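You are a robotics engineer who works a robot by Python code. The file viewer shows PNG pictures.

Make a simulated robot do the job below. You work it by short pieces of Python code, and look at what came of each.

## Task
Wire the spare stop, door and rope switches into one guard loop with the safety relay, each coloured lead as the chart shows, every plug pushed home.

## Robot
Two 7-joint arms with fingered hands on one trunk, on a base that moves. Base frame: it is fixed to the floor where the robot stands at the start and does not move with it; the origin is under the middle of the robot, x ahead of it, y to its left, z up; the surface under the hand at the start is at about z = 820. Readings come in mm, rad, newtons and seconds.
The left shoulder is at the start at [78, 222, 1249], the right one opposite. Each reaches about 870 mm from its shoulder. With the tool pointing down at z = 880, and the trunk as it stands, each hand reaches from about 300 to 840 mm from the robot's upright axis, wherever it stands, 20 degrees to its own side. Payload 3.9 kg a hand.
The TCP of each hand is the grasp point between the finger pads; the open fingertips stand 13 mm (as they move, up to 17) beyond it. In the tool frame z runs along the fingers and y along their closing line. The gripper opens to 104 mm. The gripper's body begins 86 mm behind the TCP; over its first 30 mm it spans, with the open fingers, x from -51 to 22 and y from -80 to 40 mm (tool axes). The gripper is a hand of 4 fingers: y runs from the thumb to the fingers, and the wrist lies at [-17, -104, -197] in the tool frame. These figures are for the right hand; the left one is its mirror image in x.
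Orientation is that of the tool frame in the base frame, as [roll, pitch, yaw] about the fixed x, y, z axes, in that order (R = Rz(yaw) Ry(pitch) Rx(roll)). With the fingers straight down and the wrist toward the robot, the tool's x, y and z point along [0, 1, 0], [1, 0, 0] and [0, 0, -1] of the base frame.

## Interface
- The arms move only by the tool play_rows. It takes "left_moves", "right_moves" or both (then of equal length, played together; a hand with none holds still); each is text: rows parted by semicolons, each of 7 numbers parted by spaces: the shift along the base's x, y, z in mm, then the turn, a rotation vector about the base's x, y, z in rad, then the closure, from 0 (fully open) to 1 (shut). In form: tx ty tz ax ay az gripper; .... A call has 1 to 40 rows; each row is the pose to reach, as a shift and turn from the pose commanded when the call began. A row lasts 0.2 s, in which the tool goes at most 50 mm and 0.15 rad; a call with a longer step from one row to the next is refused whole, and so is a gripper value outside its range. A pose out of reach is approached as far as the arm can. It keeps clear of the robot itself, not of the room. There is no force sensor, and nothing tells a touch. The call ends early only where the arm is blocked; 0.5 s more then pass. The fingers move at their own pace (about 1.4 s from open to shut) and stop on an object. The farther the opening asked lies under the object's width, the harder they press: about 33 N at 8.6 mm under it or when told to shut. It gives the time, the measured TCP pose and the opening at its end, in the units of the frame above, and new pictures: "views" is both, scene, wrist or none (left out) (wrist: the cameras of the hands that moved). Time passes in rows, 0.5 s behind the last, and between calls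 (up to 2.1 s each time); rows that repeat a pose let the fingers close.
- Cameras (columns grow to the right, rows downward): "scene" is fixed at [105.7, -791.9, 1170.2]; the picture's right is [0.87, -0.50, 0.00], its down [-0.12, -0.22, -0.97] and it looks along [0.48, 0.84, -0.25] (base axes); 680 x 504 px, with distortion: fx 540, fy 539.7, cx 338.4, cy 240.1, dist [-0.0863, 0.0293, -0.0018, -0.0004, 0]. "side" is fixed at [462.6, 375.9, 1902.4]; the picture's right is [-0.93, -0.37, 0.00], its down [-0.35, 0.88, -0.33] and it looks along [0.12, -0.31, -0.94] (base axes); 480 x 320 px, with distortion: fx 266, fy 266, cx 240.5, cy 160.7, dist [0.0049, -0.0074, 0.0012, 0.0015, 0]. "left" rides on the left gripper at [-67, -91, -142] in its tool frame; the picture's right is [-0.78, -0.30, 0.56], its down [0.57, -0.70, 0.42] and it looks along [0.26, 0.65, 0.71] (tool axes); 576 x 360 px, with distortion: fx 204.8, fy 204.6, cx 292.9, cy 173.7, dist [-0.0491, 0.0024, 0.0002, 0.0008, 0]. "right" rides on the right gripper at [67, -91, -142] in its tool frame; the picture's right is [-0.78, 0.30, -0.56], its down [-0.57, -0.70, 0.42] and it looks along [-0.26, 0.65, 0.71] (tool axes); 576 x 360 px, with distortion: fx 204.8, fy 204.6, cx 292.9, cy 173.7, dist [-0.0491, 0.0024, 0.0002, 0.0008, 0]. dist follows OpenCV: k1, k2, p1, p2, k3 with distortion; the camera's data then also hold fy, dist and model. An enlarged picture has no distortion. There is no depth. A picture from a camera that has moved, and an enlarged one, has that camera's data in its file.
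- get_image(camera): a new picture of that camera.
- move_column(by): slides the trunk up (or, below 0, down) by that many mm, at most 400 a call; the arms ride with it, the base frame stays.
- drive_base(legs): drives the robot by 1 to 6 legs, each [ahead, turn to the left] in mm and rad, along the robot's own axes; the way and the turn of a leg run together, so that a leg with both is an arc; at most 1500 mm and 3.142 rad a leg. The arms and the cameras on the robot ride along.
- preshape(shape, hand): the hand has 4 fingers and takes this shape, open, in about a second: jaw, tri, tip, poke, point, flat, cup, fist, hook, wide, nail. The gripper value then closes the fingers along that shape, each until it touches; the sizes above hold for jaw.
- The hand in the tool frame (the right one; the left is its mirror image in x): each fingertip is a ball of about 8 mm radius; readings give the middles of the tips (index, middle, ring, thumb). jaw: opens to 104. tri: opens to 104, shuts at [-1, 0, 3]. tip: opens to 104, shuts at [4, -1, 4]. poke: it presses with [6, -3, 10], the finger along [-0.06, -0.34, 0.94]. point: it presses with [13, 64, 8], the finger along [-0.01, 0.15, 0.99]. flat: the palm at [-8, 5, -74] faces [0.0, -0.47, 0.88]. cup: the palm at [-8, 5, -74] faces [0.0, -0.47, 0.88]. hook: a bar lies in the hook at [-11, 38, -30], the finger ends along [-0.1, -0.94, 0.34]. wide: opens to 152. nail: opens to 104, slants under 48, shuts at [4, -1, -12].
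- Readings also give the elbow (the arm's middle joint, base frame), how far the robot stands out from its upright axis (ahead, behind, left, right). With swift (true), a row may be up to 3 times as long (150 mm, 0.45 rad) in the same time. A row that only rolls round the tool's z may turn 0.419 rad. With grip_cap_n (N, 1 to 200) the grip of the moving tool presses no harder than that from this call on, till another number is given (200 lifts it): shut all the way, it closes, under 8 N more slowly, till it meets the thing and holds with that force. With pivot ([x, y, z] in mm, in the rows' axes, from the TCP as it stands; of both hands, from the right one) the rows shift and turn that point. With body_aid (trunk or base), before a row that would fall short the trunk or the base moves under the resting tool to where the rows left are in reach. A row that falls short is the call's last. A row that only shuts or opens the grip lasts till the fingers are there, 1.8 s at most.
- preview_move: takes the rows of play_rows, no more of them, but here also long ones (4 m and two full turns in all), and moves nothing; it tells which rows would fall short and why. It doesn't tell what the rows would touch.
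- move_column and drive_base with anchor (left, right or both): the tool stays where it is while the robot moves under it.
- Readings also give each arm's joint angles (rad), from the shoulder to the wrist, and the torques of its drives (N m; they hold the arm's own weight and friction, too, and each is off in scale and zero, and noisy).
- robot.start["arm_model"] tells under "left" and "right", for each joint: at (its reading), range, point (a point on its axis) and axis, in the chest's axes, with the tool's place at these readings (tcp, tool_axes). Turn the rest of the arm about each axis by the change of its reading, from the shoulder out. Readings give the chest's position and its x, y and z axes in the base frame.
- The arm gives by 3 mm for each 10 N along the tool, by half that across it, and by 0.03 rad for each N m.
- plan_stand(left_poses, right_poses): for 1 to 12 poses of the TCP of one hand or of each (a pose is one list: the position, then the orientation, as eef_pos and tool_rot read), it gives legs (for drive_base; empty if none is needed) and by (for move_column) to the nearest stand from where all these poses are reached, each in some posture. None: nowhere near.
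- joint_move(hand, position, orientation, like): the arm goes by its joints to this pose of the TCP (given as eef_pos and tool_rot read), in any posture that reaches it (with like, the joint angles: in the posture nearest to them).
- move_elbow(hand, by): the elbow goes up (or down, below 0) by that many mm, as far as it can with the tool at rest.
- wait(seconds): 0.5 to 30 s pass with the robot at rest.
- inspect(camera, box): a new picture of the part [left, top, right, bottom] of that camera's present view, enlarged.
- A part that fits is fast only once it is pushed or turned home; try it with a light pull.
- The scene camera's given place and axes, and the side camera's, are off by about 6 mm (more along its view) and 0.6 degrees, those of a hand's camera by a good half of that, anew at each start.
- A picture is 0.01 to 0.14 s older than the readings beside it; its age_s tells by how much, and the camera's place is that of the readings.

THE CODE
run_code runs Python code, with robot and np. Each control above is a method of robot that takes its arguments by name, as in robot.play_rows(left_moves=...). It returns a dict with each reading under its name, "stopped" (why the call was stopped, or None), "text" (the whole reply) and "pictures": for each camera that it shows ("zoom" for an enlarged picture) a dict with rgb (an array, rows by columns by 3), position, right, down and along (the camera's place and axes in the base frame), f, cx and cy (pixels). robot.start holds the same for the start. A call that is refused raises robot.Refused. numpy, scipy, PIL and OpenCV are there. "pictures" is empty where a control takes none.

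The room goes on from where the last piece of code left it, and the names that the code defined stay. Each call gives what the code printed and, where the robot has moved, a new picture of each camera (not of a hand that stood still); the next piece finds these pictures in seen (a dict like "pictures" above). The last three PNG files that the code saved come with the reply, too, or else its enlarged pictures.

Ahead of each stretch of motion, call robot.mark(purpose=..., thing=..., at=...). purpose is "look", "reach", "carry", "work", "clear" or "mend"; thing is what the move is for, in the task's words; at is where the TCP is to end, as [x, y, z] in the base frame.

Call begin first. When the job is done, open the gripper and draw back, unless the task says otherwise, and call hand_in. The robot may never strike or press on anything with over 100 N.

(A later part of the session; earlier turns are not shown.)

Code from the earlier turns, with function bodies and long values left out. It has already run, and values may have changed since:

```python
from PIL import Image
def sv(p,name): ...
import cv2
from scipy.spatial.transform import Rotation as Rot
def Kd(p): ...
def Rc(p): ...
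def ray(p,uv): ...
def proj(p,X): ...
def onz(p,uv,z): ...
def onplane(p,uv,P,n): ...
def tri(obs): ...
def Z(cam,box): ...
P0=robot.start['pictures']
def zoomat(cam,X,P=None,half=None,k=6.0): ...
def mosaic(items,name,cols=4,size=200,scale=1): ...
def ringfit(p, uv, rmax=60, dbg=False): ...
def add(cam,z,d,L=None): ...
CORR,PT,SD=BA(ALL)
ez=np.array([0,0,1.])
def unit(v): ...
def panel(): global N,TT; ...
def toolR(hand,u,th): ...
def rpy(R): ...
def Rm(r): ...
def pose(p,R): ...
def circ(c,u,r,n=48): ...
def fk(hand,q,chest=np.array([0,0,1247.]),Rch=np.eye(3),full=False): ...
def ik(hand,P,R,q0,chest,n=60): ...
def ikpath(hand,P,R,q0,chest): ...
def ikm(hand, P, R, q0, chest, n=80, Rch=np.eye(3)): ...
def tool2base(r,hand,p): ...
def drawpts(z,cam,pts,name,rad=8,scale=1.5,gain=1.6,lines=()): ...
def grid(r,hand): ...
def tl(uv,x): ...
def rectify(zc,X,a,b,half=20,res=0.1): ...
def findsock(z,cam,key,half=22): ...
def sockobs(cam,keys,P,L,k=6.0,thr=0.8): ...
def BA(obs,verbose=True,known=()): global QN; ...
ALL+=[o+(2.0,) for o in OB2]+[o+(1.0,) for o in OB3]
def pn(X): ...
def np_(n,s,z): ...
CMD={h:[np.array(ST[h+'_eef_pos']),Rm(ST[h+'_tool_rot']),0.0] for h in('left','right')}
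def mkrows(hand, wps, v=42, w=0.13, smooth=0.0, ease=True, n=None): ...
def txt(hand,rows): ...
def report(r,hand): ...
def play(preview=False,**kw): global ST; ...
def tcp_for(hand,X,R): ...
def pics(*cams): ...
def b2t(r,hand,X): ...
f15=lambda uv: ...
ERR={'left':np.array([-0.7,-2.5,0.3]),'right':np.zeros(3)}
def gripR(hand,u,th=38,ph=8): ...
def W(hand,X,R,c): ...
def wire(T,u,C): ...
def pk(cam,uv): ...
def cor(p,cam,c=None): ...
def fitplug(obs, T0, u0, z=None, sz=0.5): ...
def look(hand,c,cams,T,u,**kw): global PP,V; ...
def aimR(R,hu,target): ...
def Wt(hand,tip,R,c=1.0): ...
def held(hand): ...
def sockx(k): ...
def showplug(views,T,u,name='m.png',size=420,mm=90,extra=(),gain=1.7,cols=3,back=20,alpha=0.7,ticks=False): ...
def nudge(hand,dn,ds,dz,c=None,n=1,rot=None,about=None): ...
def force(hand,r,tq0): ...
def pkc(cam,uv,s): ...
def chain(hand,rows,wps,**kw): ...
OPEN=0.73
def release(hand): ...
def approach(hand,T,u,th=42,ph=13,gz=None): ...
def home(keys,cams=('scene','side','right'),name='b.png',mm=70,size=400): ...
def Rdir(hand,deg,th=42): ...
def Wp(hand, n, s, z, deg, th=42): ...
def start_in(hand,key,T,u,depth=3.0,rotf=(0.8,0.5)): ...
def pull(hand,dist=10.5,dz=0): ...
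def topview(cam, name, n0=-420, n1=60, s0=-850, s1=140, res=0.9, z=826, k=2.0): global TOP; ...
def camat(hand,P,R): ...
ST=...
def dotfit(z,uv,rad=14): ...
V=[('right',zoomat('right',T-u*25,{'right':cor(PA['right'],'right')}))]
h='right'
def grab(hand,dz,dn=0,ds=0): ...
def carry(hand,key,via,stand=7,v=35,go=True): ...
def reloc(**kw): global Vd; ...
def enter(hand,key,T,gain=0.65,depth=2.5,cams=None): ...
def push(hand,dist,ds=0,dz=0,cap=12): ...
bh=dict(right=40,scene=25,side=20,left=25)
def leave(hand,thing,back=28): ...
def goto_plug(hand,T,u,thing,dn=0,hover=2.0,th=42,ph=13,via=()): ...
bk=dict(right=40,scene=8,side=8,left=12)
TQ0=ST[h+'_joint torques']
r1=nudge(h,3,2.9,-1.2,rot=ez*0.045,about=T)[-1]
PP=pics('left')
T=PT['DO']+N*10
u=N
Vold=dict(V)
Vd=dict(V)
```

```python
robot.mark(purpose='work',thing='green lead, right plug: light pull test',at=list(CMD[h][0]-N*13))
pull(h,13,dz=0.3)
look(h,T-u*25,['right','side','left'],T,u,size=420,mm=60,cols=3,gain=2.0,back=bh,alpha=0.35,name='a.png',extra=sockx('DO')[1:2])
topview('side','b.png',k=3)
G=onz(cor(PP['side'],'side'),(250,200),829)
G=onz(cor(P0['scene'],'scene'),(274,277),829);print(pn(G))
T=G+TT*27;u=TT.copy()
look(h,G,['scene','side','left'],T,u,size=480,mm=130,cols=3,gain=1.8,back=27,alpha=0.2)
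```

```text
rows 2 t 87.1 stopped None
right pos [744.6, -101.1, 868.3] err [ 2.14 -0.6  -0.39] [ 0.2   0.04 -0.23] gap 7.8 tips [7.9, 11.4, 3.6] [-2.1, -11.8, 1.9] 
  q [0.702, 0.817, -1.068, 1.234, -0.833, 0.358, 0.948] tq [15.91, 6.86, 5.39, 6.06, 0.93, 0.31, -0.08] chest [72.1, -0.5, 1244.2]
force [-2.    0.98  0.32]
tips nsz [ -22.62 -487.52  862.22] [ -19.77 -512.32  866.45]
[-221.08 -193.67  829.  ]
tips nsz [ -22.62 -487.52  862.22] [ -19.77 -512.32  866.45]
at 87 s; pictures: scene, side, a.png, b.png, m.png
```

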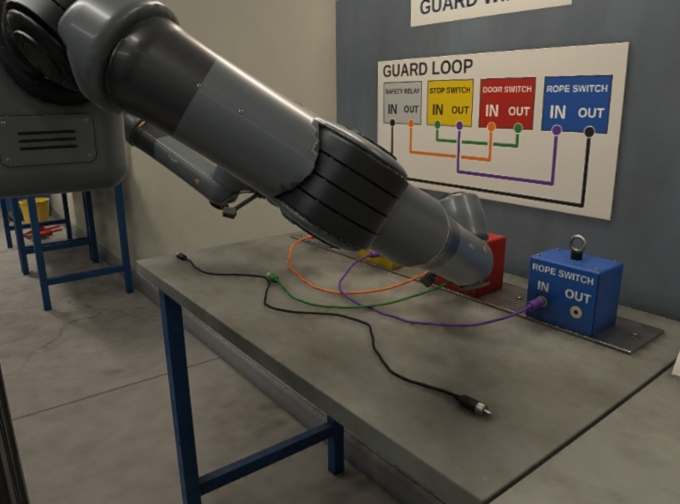

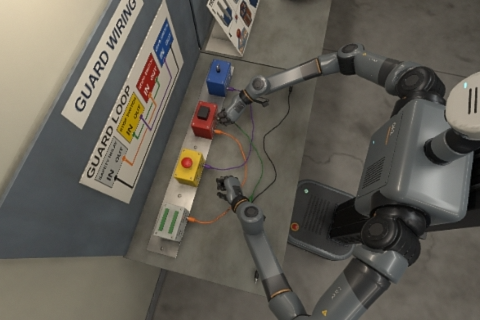

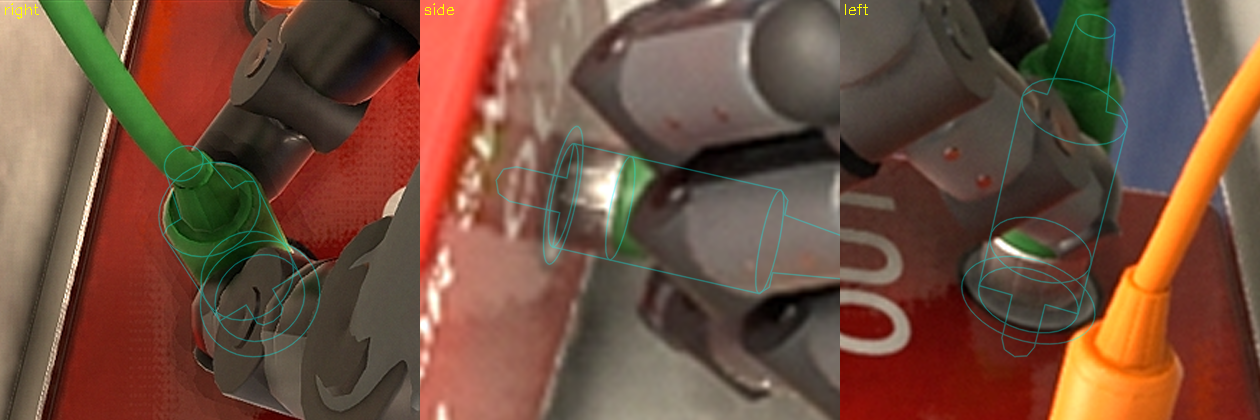

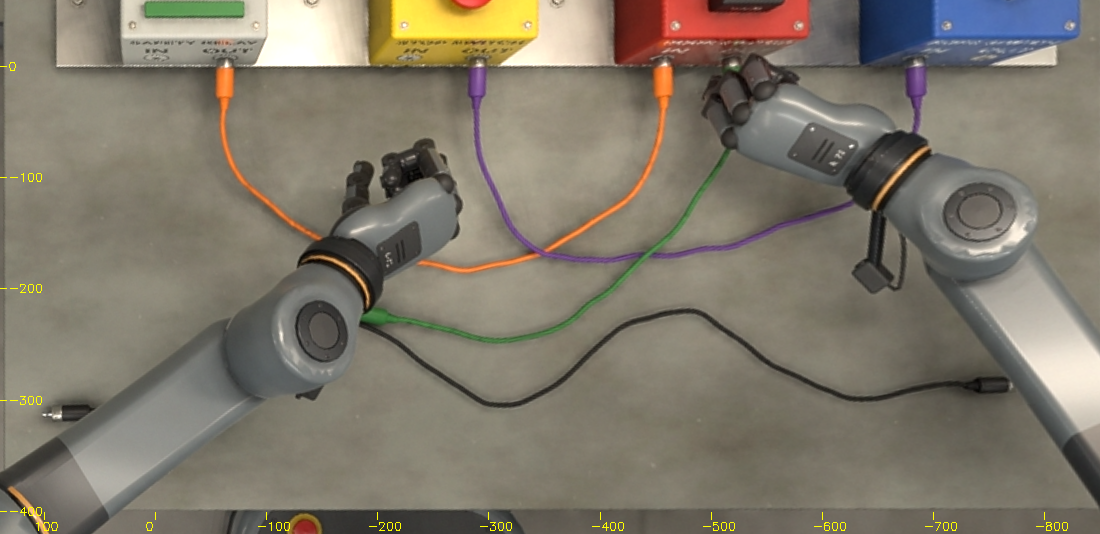

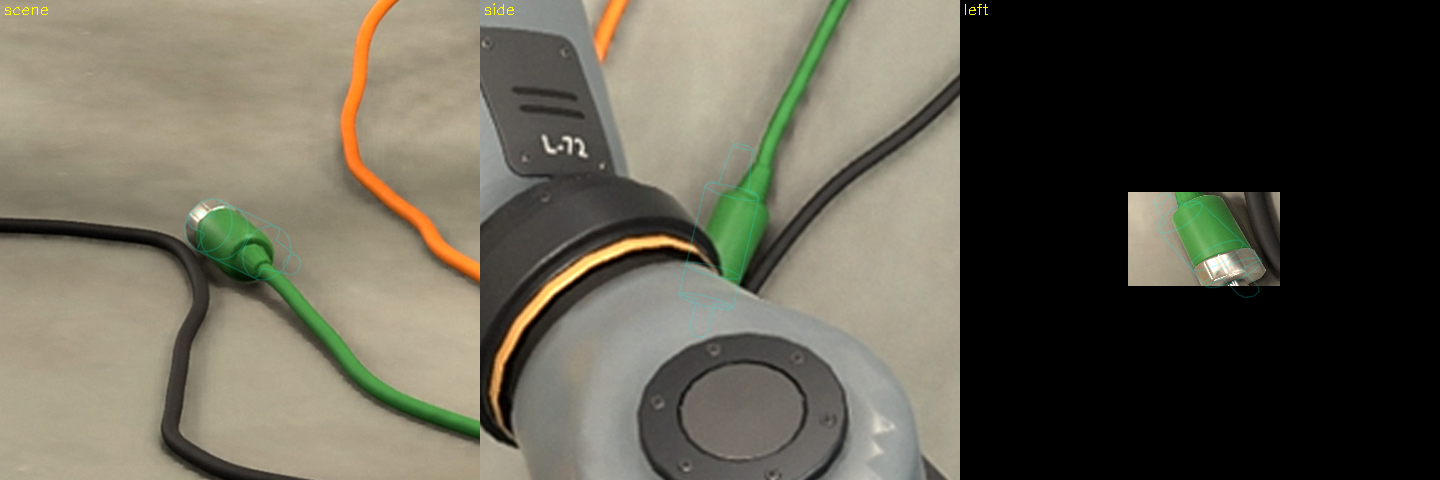

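```python
zg=Z('left',[380,60,576,230]);zgc=cor(zg,'left')
def planview(zc,c,z,half=70,res=0.2,gain=1.6):
    im=rectify(zc,np_(c[0],c[1],z),-TT,-N,half,res);im=np.clip(im*gain,0,255).astype(np.uint8).copy()
    for k in range(-half,half+1,10):
        i=int((k+half)/res);cv2.line(im,(i,0),(i,6),(255,255,0));cv2.line(im,(0,i),(6,i),(255,255,0))
        if k%20==0: cv2.putText(im,str(int(c[1]-k)),(i-14,18),0,0.4,(255,255,0));cv2.putText(im,str(int(c[0]-k)),(8,i+4),0,0.4,(255,255,0))
    return im
a=planview(zgc,(-230,-200),828.6,half=60);b=planview(zgc,(-230,-200),823.5,half=60)
Image.fromarray(np.hstack([a,b])).save('a.png');sv(zg,'b.png')
```

```text
at 87 s; pictures: a.png, b.png
```

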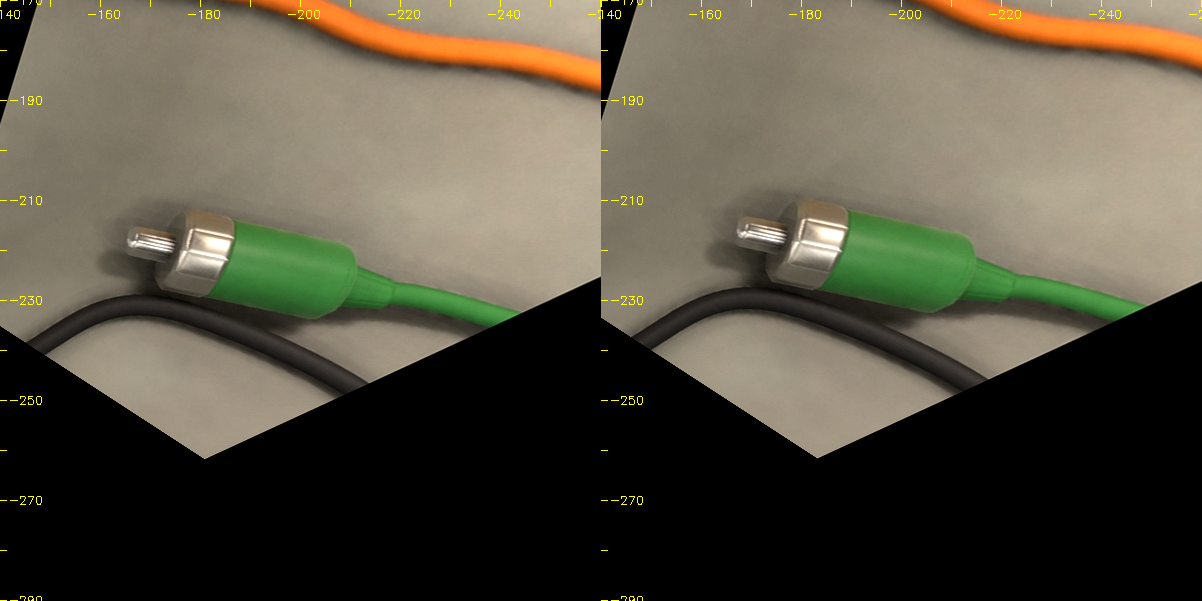

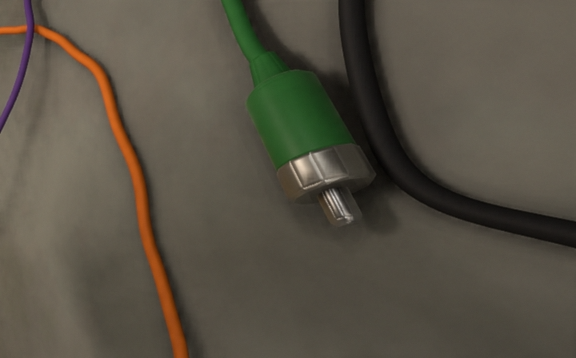

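```python
h='right';P,R,c=CMD[h];park=P-N*100-TT*110+ez*58
robot.mark(purpose='clear',thing='green lead, right plug',at=list(park))
rows=release(h)+[(P-N*10+ez*11,R,OPEN),(P-N*30+ez*32,R,OPEN)]
rows=chain(h,rows,[(park,R,OPEN)],v=40)
r=play(right=rows)
h='left';T=np_(-217.5,-165.5,828.6);u=unit(T-np_(-229,-218,828.6));pp=np.cross(u,ez)
print('pp',pp@N,pp@TT)
ERR['left']=np.array([1.0,0.0,0.0])
w=approach(h,T,u)
rows=chain(h,[],[(w[0]+ez*45,w[1],OPEN)],ease=True)+[(w[0]+ez*a,w[1],OPEN) for a in(22,10,5)]+[(w[0]+ez*5+pp*20,w[1],OPEN),(w[0]+pp*20,w[1],OPEN)]
play(preview=True,left=rows)
home(['DO'],cams=('scene','side','left'))
```

```text
rows 9 t 90.5 stopped None
right pos [658.6, -222.2, 928.8] err [0.26 0.87 2.11] [ 0.2   0.04 -0.17] gap 27.5 tips [9.1, 20.6, 4.7] [-0.5, -22.5, 1.9] 
  q [0.379, 1.26, -0.819, 1.651, -0.702, 0.44, 0.869] tq [12.73, 10.73, 5.8, 4.03, 0.79, -0.09, -0.04] chest [70.4, 0.2, 1244.3]
pp 0.9768392859009548 -0.21397431976878092
17 rows every row is in reach
left fingertips at the last pose, as now bent (base frame): [[544.0, 168.0, 827.0], [515.0, 147.0, 874.0], [507.0, 156.0, 892.0], [499.0, 170.0, 827.0]]
at 90 s; pictures: scene, right, side, b.png
```

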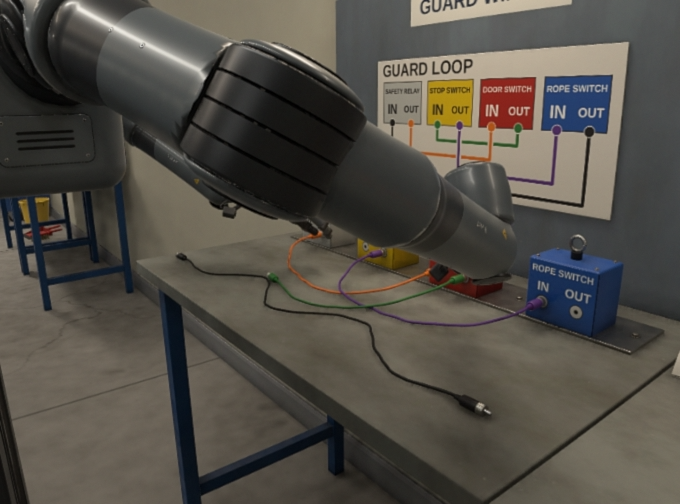

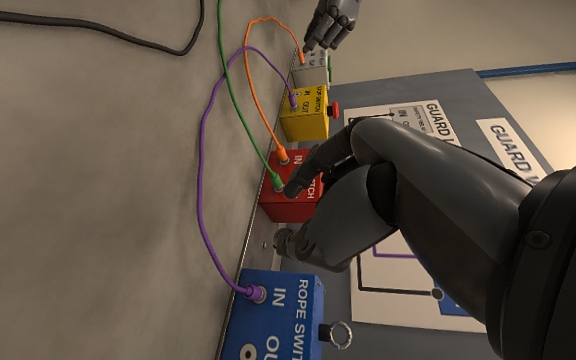

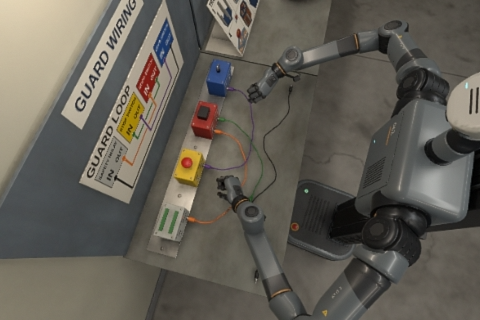

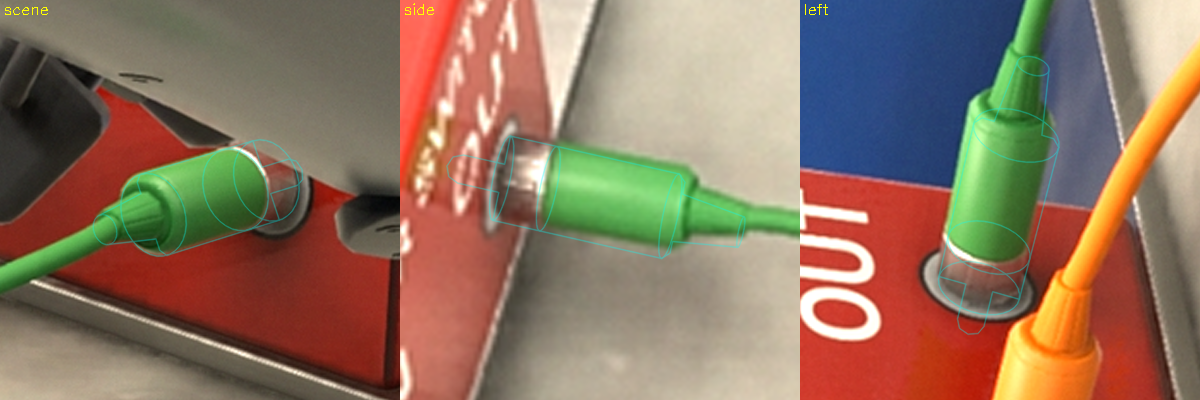

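```python
def depthview(keys,cam,name,half=16):
    Pq=pics(cam);ims=[]
    for k in keys:
        z=zoomat(cam,PT[k]-N*15,{cam:cor(Pq[cam],cam)});zc=cor(z,cam)
        vv=unit(PT[k]-zc['position']);b=unit(np.cross(N,vv))
        g1=np.arange(6,-50,-0.125);g2=np.arange(-half,half,0.125);A,B=np.meshgrid(g1,g2)
        uv=proj(zc,PT[k]+A.reshape(-1,1)*N+B.reshape(-1,1)*b).astype(np.float32)
        im=cv2.remap(np.asarray(z['rgb']).astype(np.uint8),uv[:,0].reshape(A.shape),uv[:,1].reshape(A.shape),cv2.INTER_CUBIC)
        im=np.clip(im*1.5,0,255).astype(np.uint8).copy()
        for n_ in (0,-8.5,-32): x=int((6-n_)/0.125);cv2.line(im,(x,0),(x,55),(0,255,255),1);cv2.line(im,(x,200),(x,256),(0,255,255),1)
        cv2.putText(im,k,(3,14),0,0.5,(255,255,0));ims.append(im)
    while len(ims)%3: ims.append(np.zeros_like(ims[0]))
    Image.fromarray(np.vstack([np.hstack(ims[i:i+3]) for i in range(0,len(ims),3)])).save(name)
depthview(['RO','SO','DI','DO','PI'],'side','a.png')
PP=pics('right','left');sockobs('right',['SI','RI','PO'],PP,ALL,k=6,thr=0.8);BA(ALL,False)
depthview(['RO','SO','DI','DO','PI'],'right','b.png')
```

```text
right SI 0.9 [ 0.32 -0.32]
right RI 0.67 [ 0.78 -0.49]
at 90 s; pictures: a.png, b.png
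```

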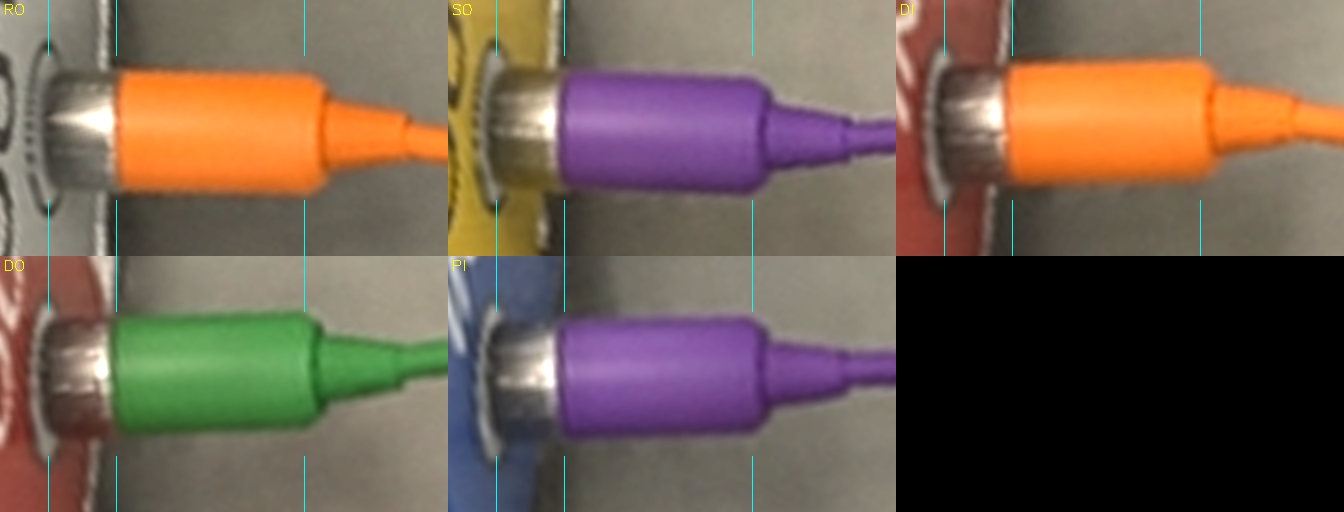

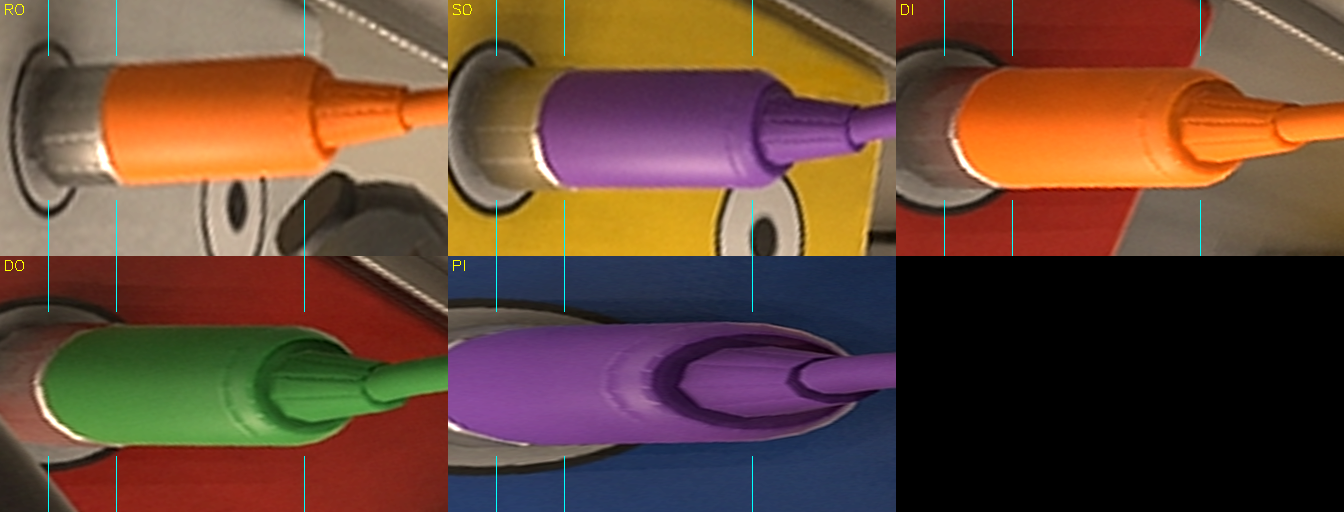

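```python
h='left'
rows=chain(h,[],[(w[0]+ez*45,w[1],OPEN)],ease=False)+[(w[0]+ez*a,w[1],OPEN) for a in(22,10,5.5)]+[(w[0]+ez*5.5+pp*a,w[1],OPEN) for a in (2,9,16)]+[(w[0]+ez*3+pp*20,w[1],OPEN)]
robot.mark(purpose='reach',thing='green lead, left plug',at=list(w[0]+pp*17))
r=play(left=rows)
T=T+pp*16
look(h,T-u*30,['left','scene','side'],T,u,size=480,mm=90,gain=2.0,alpha=0.35,back=28);Vd=dict(V)
```

```text
rows 18 t 94.3 stopped None
left pos [521.7, 169.4, 836.5] err [ 0.78 -0.57  0.49] [-0.11 -0.1   0.07] gap 29.5 tips [-8.2, 20.8, 4.6] [0.9, -22.4, 2.8] 
  q [0.442, 0.618, -1.323, 1.862, -0.339, -1.888, 1.178] tq [9.75, 0.58, 5.23, 5.7, -1.08, 0.04, 0.09] chest [69.3, -0.4, 1246.5]
tips nsz [-183.24 -206.21  830.91] [-226.76 -198.6   831.59]
at 94 s; pictures: scene, left, side, m.png
```

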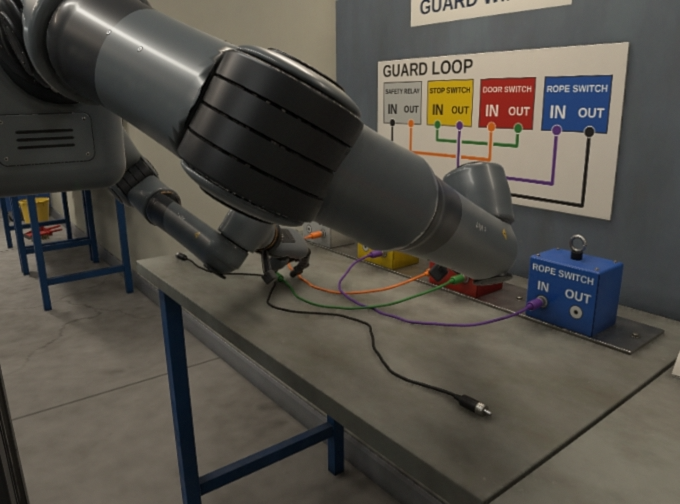

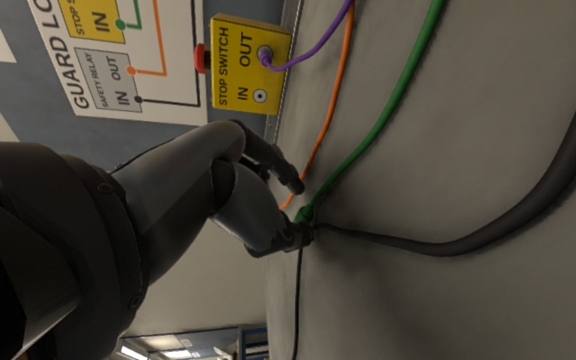

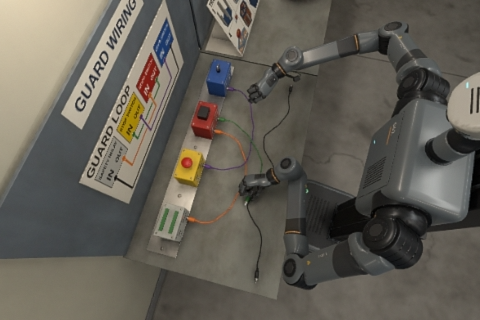

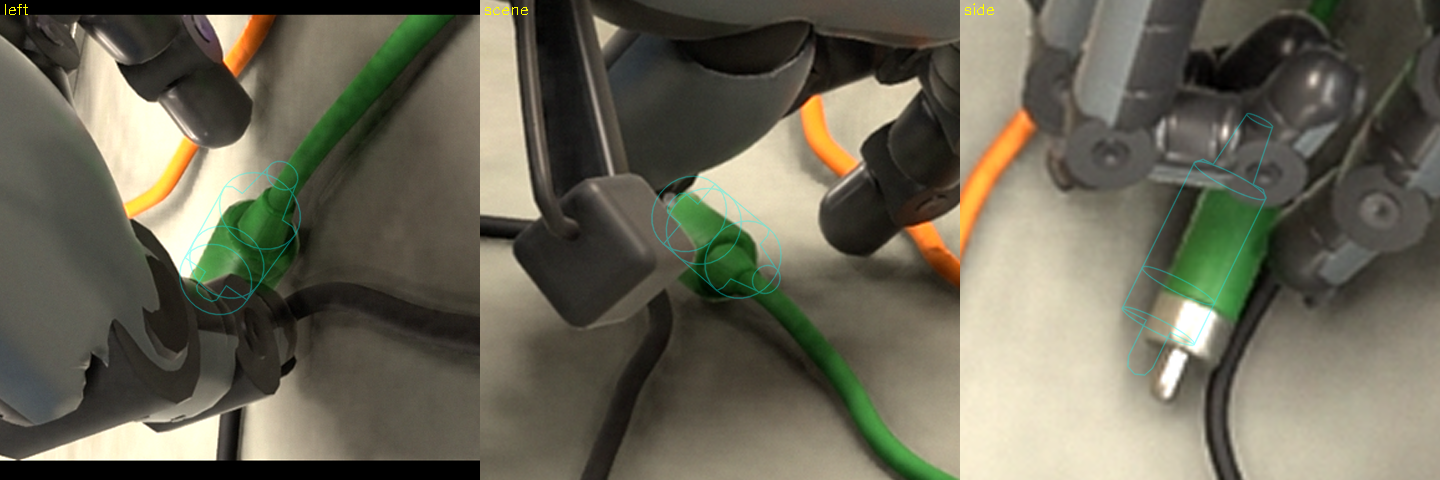

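```python
o=[pkc('side',(1166,387),51.5),pkc('side',(1192,312),35.5),pkc('left',(281,200),0.5),pkc('scene',(757,283),0.5)]
T,u=fitplug(o,T,u,z=828.6,sz=2);print(pn(T),np.degrees(u@N),u)
V2=[('left',Z('left',[260,180,380,280])),('scene',Vd['scene']),('side',Vd['side'])]
showplug(V2,T,u,size=640,mm=70,cols=2,gain=2.4,back=28,alpha=0.25)
```

```text
fit res mm [0.71, 0.55, 1.29, 1.12]
[-207.57 -164.94  827.88] 7.399557474832669 [-0.01  1.    0.  ]
at 94 s; pictures: m.png
```

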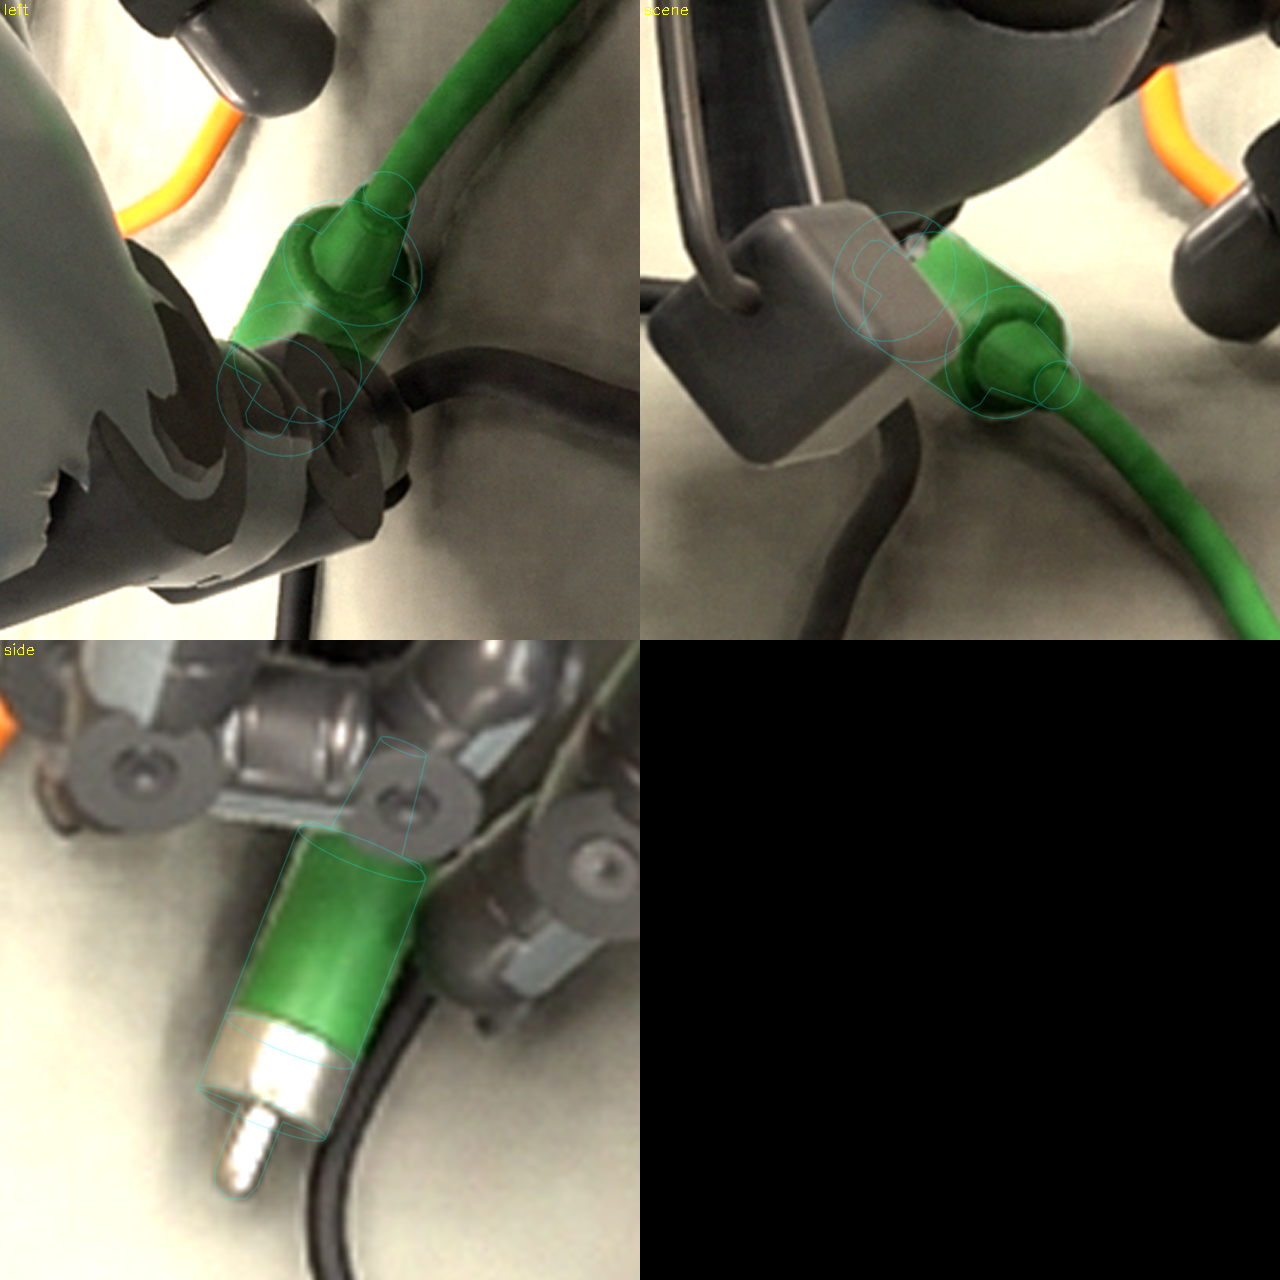

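```python
P,R,c=CMD[h];tp=tool2base(ST,h,ST['left_fingertips'][3])[0];Q=Rot.from_euler('z',np.radians(3.5)).as_matrix()
p=tp+Q@(P-tp)+TT*0.5-ez*1.6;pp=np.cross(u,ez);tq=ST[h+'_joint torques']
r=play(left=[(p-pp*2,Q@R,0.78),(p-pp*5,Q@R,0.83),(p-pp*5,Q@R,1.0)],grip_cap_n=8);print(force(h,ST,tq))
print('nominal',b2t(ST,h,T),u@Rm(ST[h+'_tool_rot']))
HT=b2t(ST,h,T);HU=u@Rm(ST[h+'_tool_rot'])
look(h,T-u*30,['left','scene','side'],T,u,size=480,mm=70,gain=2.2,alpha=0.3,back=28)
```

```text
rows 3 t 96.0 stopped None
left pos [517.1, 172.0, 835.2] err [1.29 0.27 0.79] [-0.02 -0.18 -0.13] gap 15.9 tips [-8.3, 10.9, 2.7] [0.8, -14.1, 1.6] 
  q [0.429, 0.597, -1.304, 1.845, -0.333, -1.929, 1.196] tq [9.0, 0.67, 4.87, 5.1, -0.94, -0.16, 0.07] chest [69.3, -0.6, 1246.4]
[-0.8   0.88 -0.55]
nominal [20.55  0.92 28.03] [0.73 0.14 0.67]
tips nsz [-197.21 -203.2   829.46] [-223.04 -197.42  832.37]
at 96 s; pictures: scene, left, side, m.png
```

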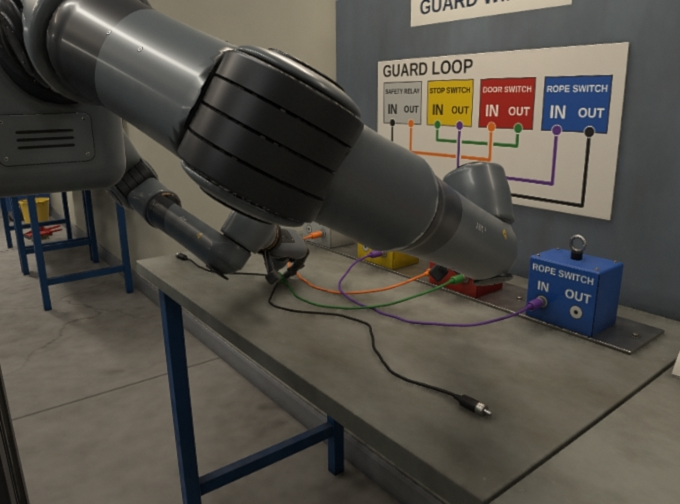

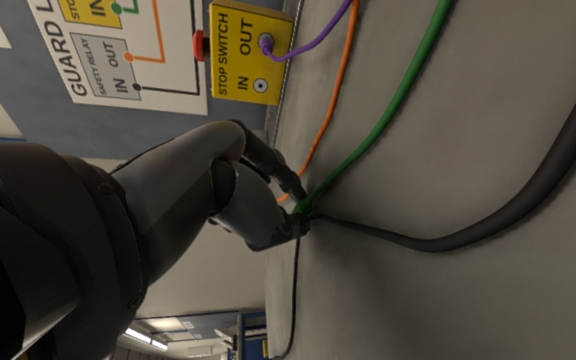

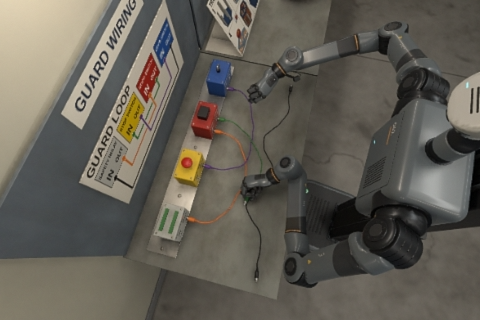

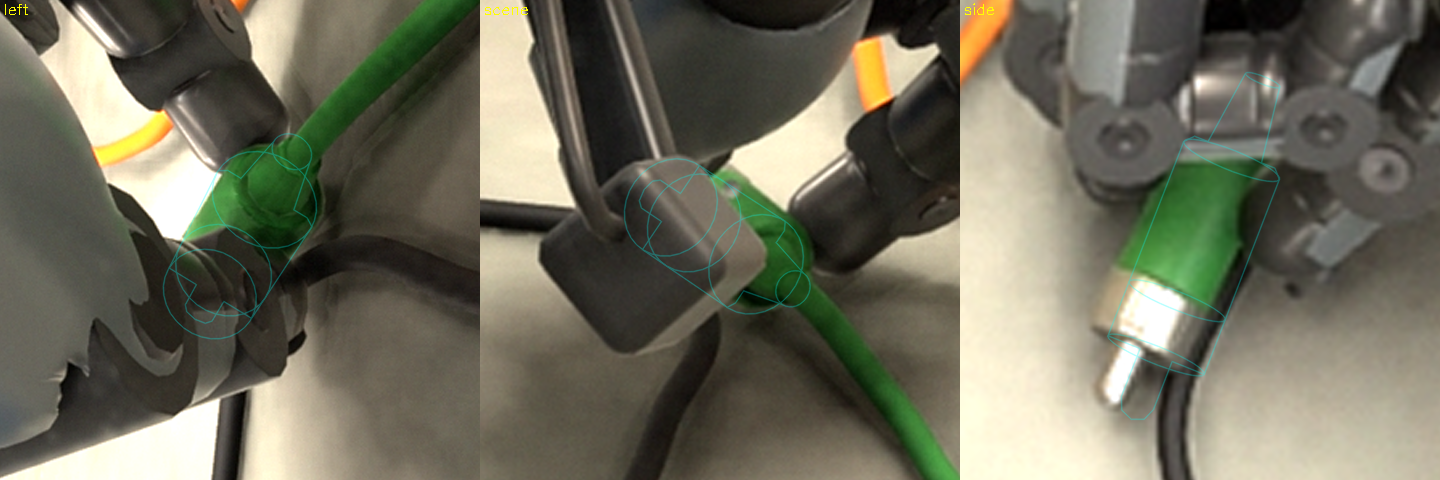

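```python
u1=Rot.from_euler('z',np.radians(-3.5)).apply(u);T1=T+pp*4.3-u*1.0
HT=b2t(ST,h,T1);HU=u1@Rm(ST[h+'_tool_rot']);print(HT,HU)
P,R,c=CMD[h]
robot.mark(purpose='carry',thing='green lead, left plug to stop switch IN',at=list(PT['SI']-N*41))
r=play(left=[(P+ez*8,R,1.0),(P+ez*18,R,1.0),(P+ez*30+N*3,R,1.0)])
T,u=held(h)
look(h,T-u*30,['left','scene','side'],T,u,size=480,mm=80,gain=2.2,alpha=0.3,back=28);Vd=dict(V)
```

```text
[18.93  4.98 27.46] [0.72 0.2  0.67]
rows 3 t 97.0 stopped None
left pos [517.6, 172.2, 865.0] err [-1.18  0.06  0.59] [-0.06 -0.05 -0.13] gap 14.1 tips [-8.3, 10.9, 2.7] [1.1, -13.3, 2.5] 
  q [0.454, 0.621, -1.281, 1.927, -0.312, -1.983, 1.152] tq [9.71, 0.59, 5.72, 5.74, -1.37, -0.38, 0.01] chest [70.8, -0.0, 1246.8]
tips nsz [-196.7  -203.07  859.24] [-221.67 -196.46  861.85]
at 97 s; pictures: scene, left, side, m.png
```

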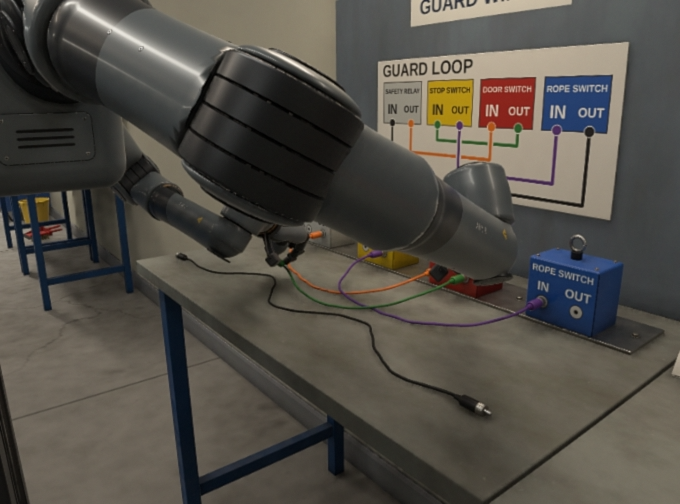

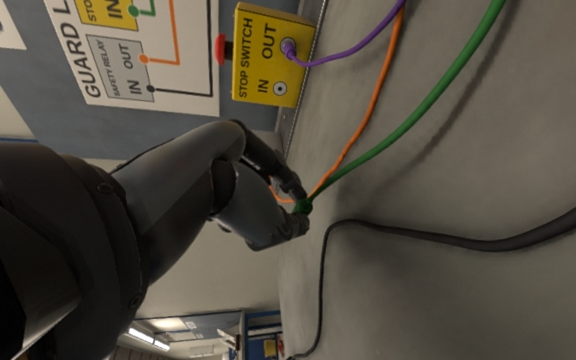

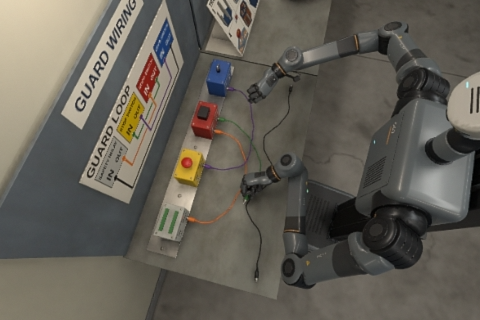

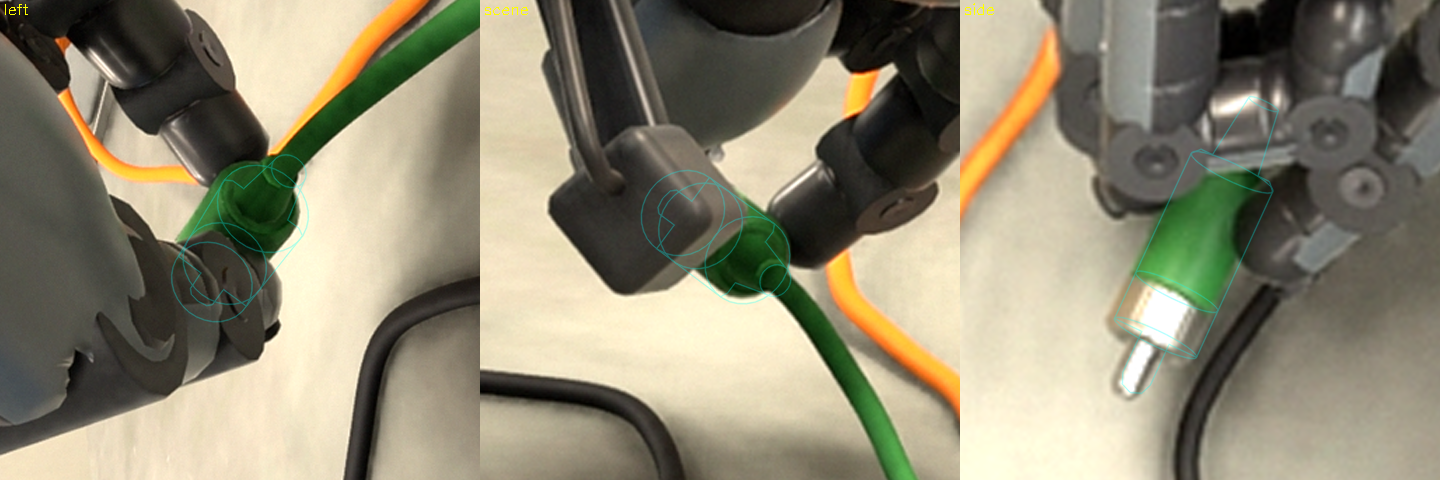

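```python
HT=np.array([19.2,6.0,27.8]);ERR['left']=np.array([0.8,-0.6,-0.2]);Rf=Rdir(h,0)
rows=chain(h,[],[Wp(h,-140,-205,878,38),Wp(h,-85,-217,867,2),Wt(h,PT['SI']-N*28,Rf)],smooth=0.9,v=35,ease=False)+[Wt(h,PT['SI']-N*(8+a),Rf) for a in (9,2.5,0)]
play(preview=True,left=rows)
r=play(left=rows);TQ0=ST[h+'_joint torques']
T=PT['SI']-N*8;u=N
PP=pics('right','left');sockobs('right',['SI','RI'],PP,ALL,k=6,thr=0.8);BA(ALL,False)
bk=dict(left=40,scene=8,side=8,right=12)
look(h,T-u*10,['left','scene','side','right'],T,u,size=560,mm=60,cols=2,gain=1.8,extra=sockx('SI'),back=bk,alpha=0.4);Vd=dict(V)
```

```text
15 rows every row is in reach
left fingertips at the last pose, as now bent (base frame): [[686.0, 163.0, 863.0], [655.0, 175.0, 918.0], [663.0, 183.0, 935.0], [684.0, 188.0, 866.0]]
rows 15 t 100.3 stopped None
left pos [686.9, 175.1, 868.4] err [ 1.66  0.22 -0.15] [0.02 0.12 0.04] gap 14.0 tips [-8.3, 10.9, 2.7] [1.1, -13.3, 2.5] 
  q [0.635, 1.119, -1.258, 1.662, -0.496, -0.152, 0.874] tq [13.44, 6.95, 8.83, 2.8, -0.01, -0.06, 0.02] chest [70.6, 1.3, 1248.8]
right SI 0.85 [-0.05 -0.51]
right RI 0.25 [ 8.46 -3.2 ]
tips nsz [ -42.51 -231.47  862.63] [ -40.76 -205.7   865.27]
at 100 s; pictures: scene, left, side, m.png
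```

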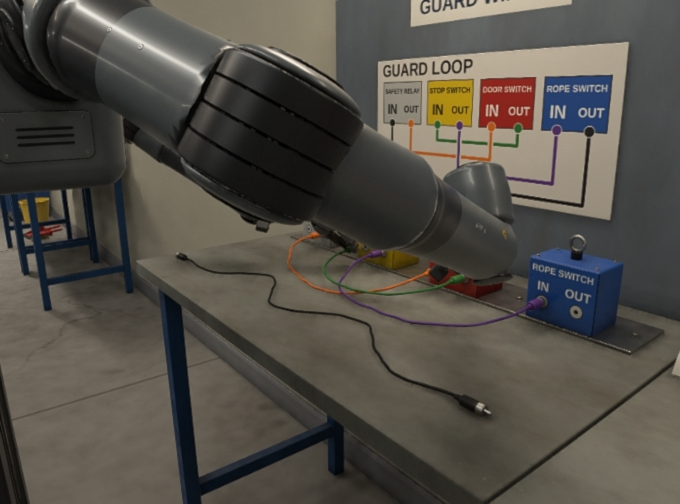

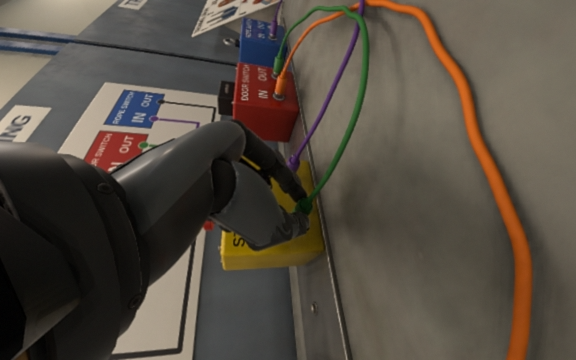

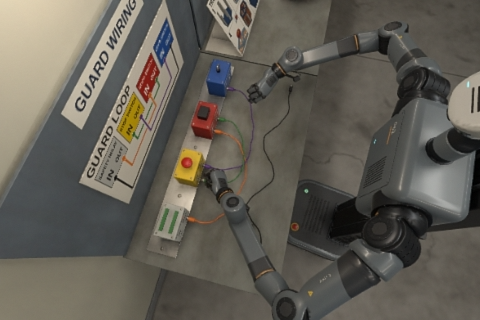

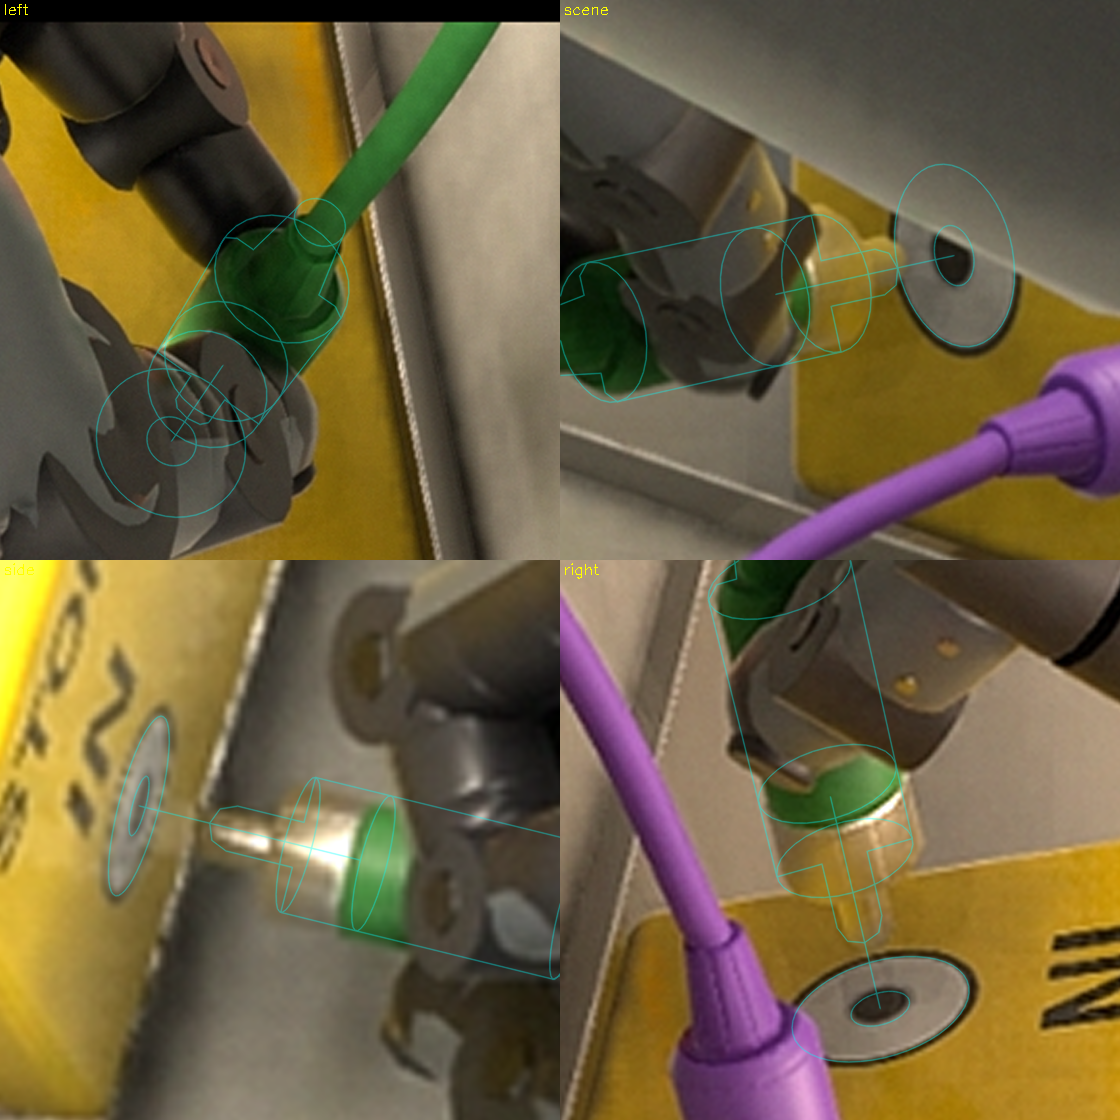

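```python
o=[pkc('side',(222,835),51.5),pkc('side',(360,866),35.5),pkc('right',(865,925),51.5),pkc('right',(837,792),35.5),pkc('scene',(880,261),51.5),pkc('left',(315,243),0.5),pkc('left',(286,287),12)]
T,u=fitplug(o,T,u);print(pn(T)-pn(PT['SI']),np.degrees(u@TT),np.degrees(u[2]))
showplug(V,T,u,size=400,mm=50,cols=4,gain=2.0,extra=sockx('SI'),back=bk,alpha=0.35)
```

```text
fit res mm [0.49, 0.31, 0.23, 0.62, 0.3, 0.33, 0.42]
[-6.9   0.83  0.56] -0.7456504710034267 0.4781449717083172
at 100 s; pictures: m.png
```

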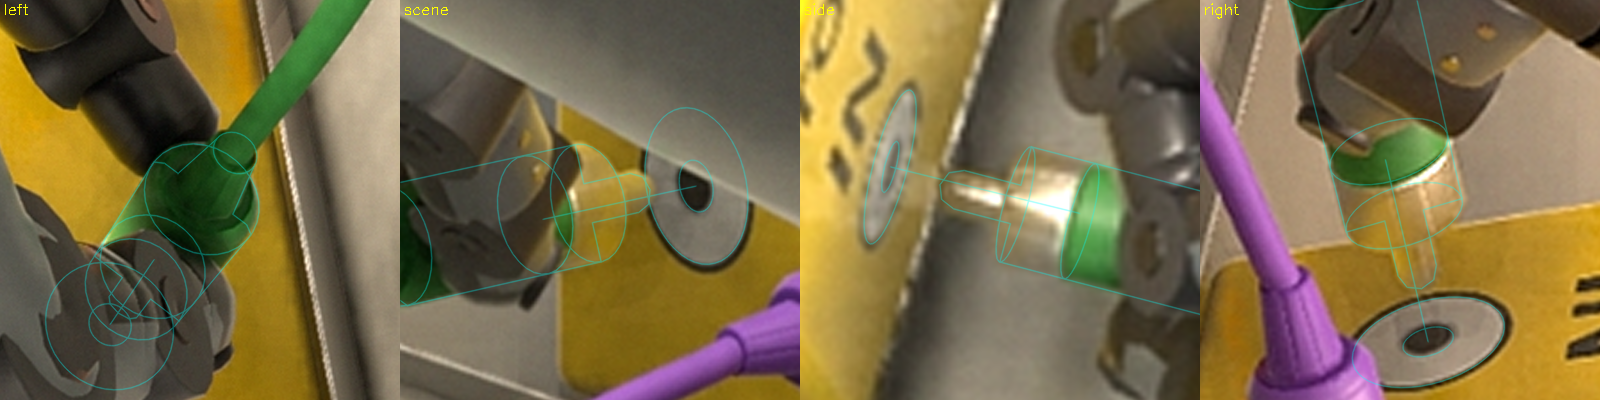

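```python
robot.mark(purpose='work',thing='green lead, left plug into stop switch IN',at=list(CMD[h][0]+N*17))
enter(h,'SI',T,gain=0.7,depth=2.5)
T=PT['SI']+N*2.5;u=N
look(h,T-u*10,['left','scene','side','right'],T,u,size=400,mm=50,cols=4,gain=2.0,extra=sockx('SI'),back=bk,alpha=0.35)
```

```text
rows 3 t 101.9 stopped None
left pos [695.0, 175.8, 869.7] err [0.37 0.21 1.54] [-0.11  0.18  0.14] gap 13.9 tips [-7.7, 10.2, 3.0] [1.1, -13.3, 2.5] 
  q [0.656, 1.105, -1.265, 1.632, -0.482, -0.138, 0.871] tq [14.93, 7.59, 9.31, 1.92, 0.04, -0.41, -0.04] chest [70.2, -0.1, 1249.5]
force [ 2.78 -0.07  0.03]
moved [ 9.06 -0.72  0.97] tip should be [2.16 0.11 1.52]
tips nsz [ -33.89 -231.06  864.01] [ -32.66 -206.12  866.54]
at 102 s; pictures: scene, left, side, m.png
```

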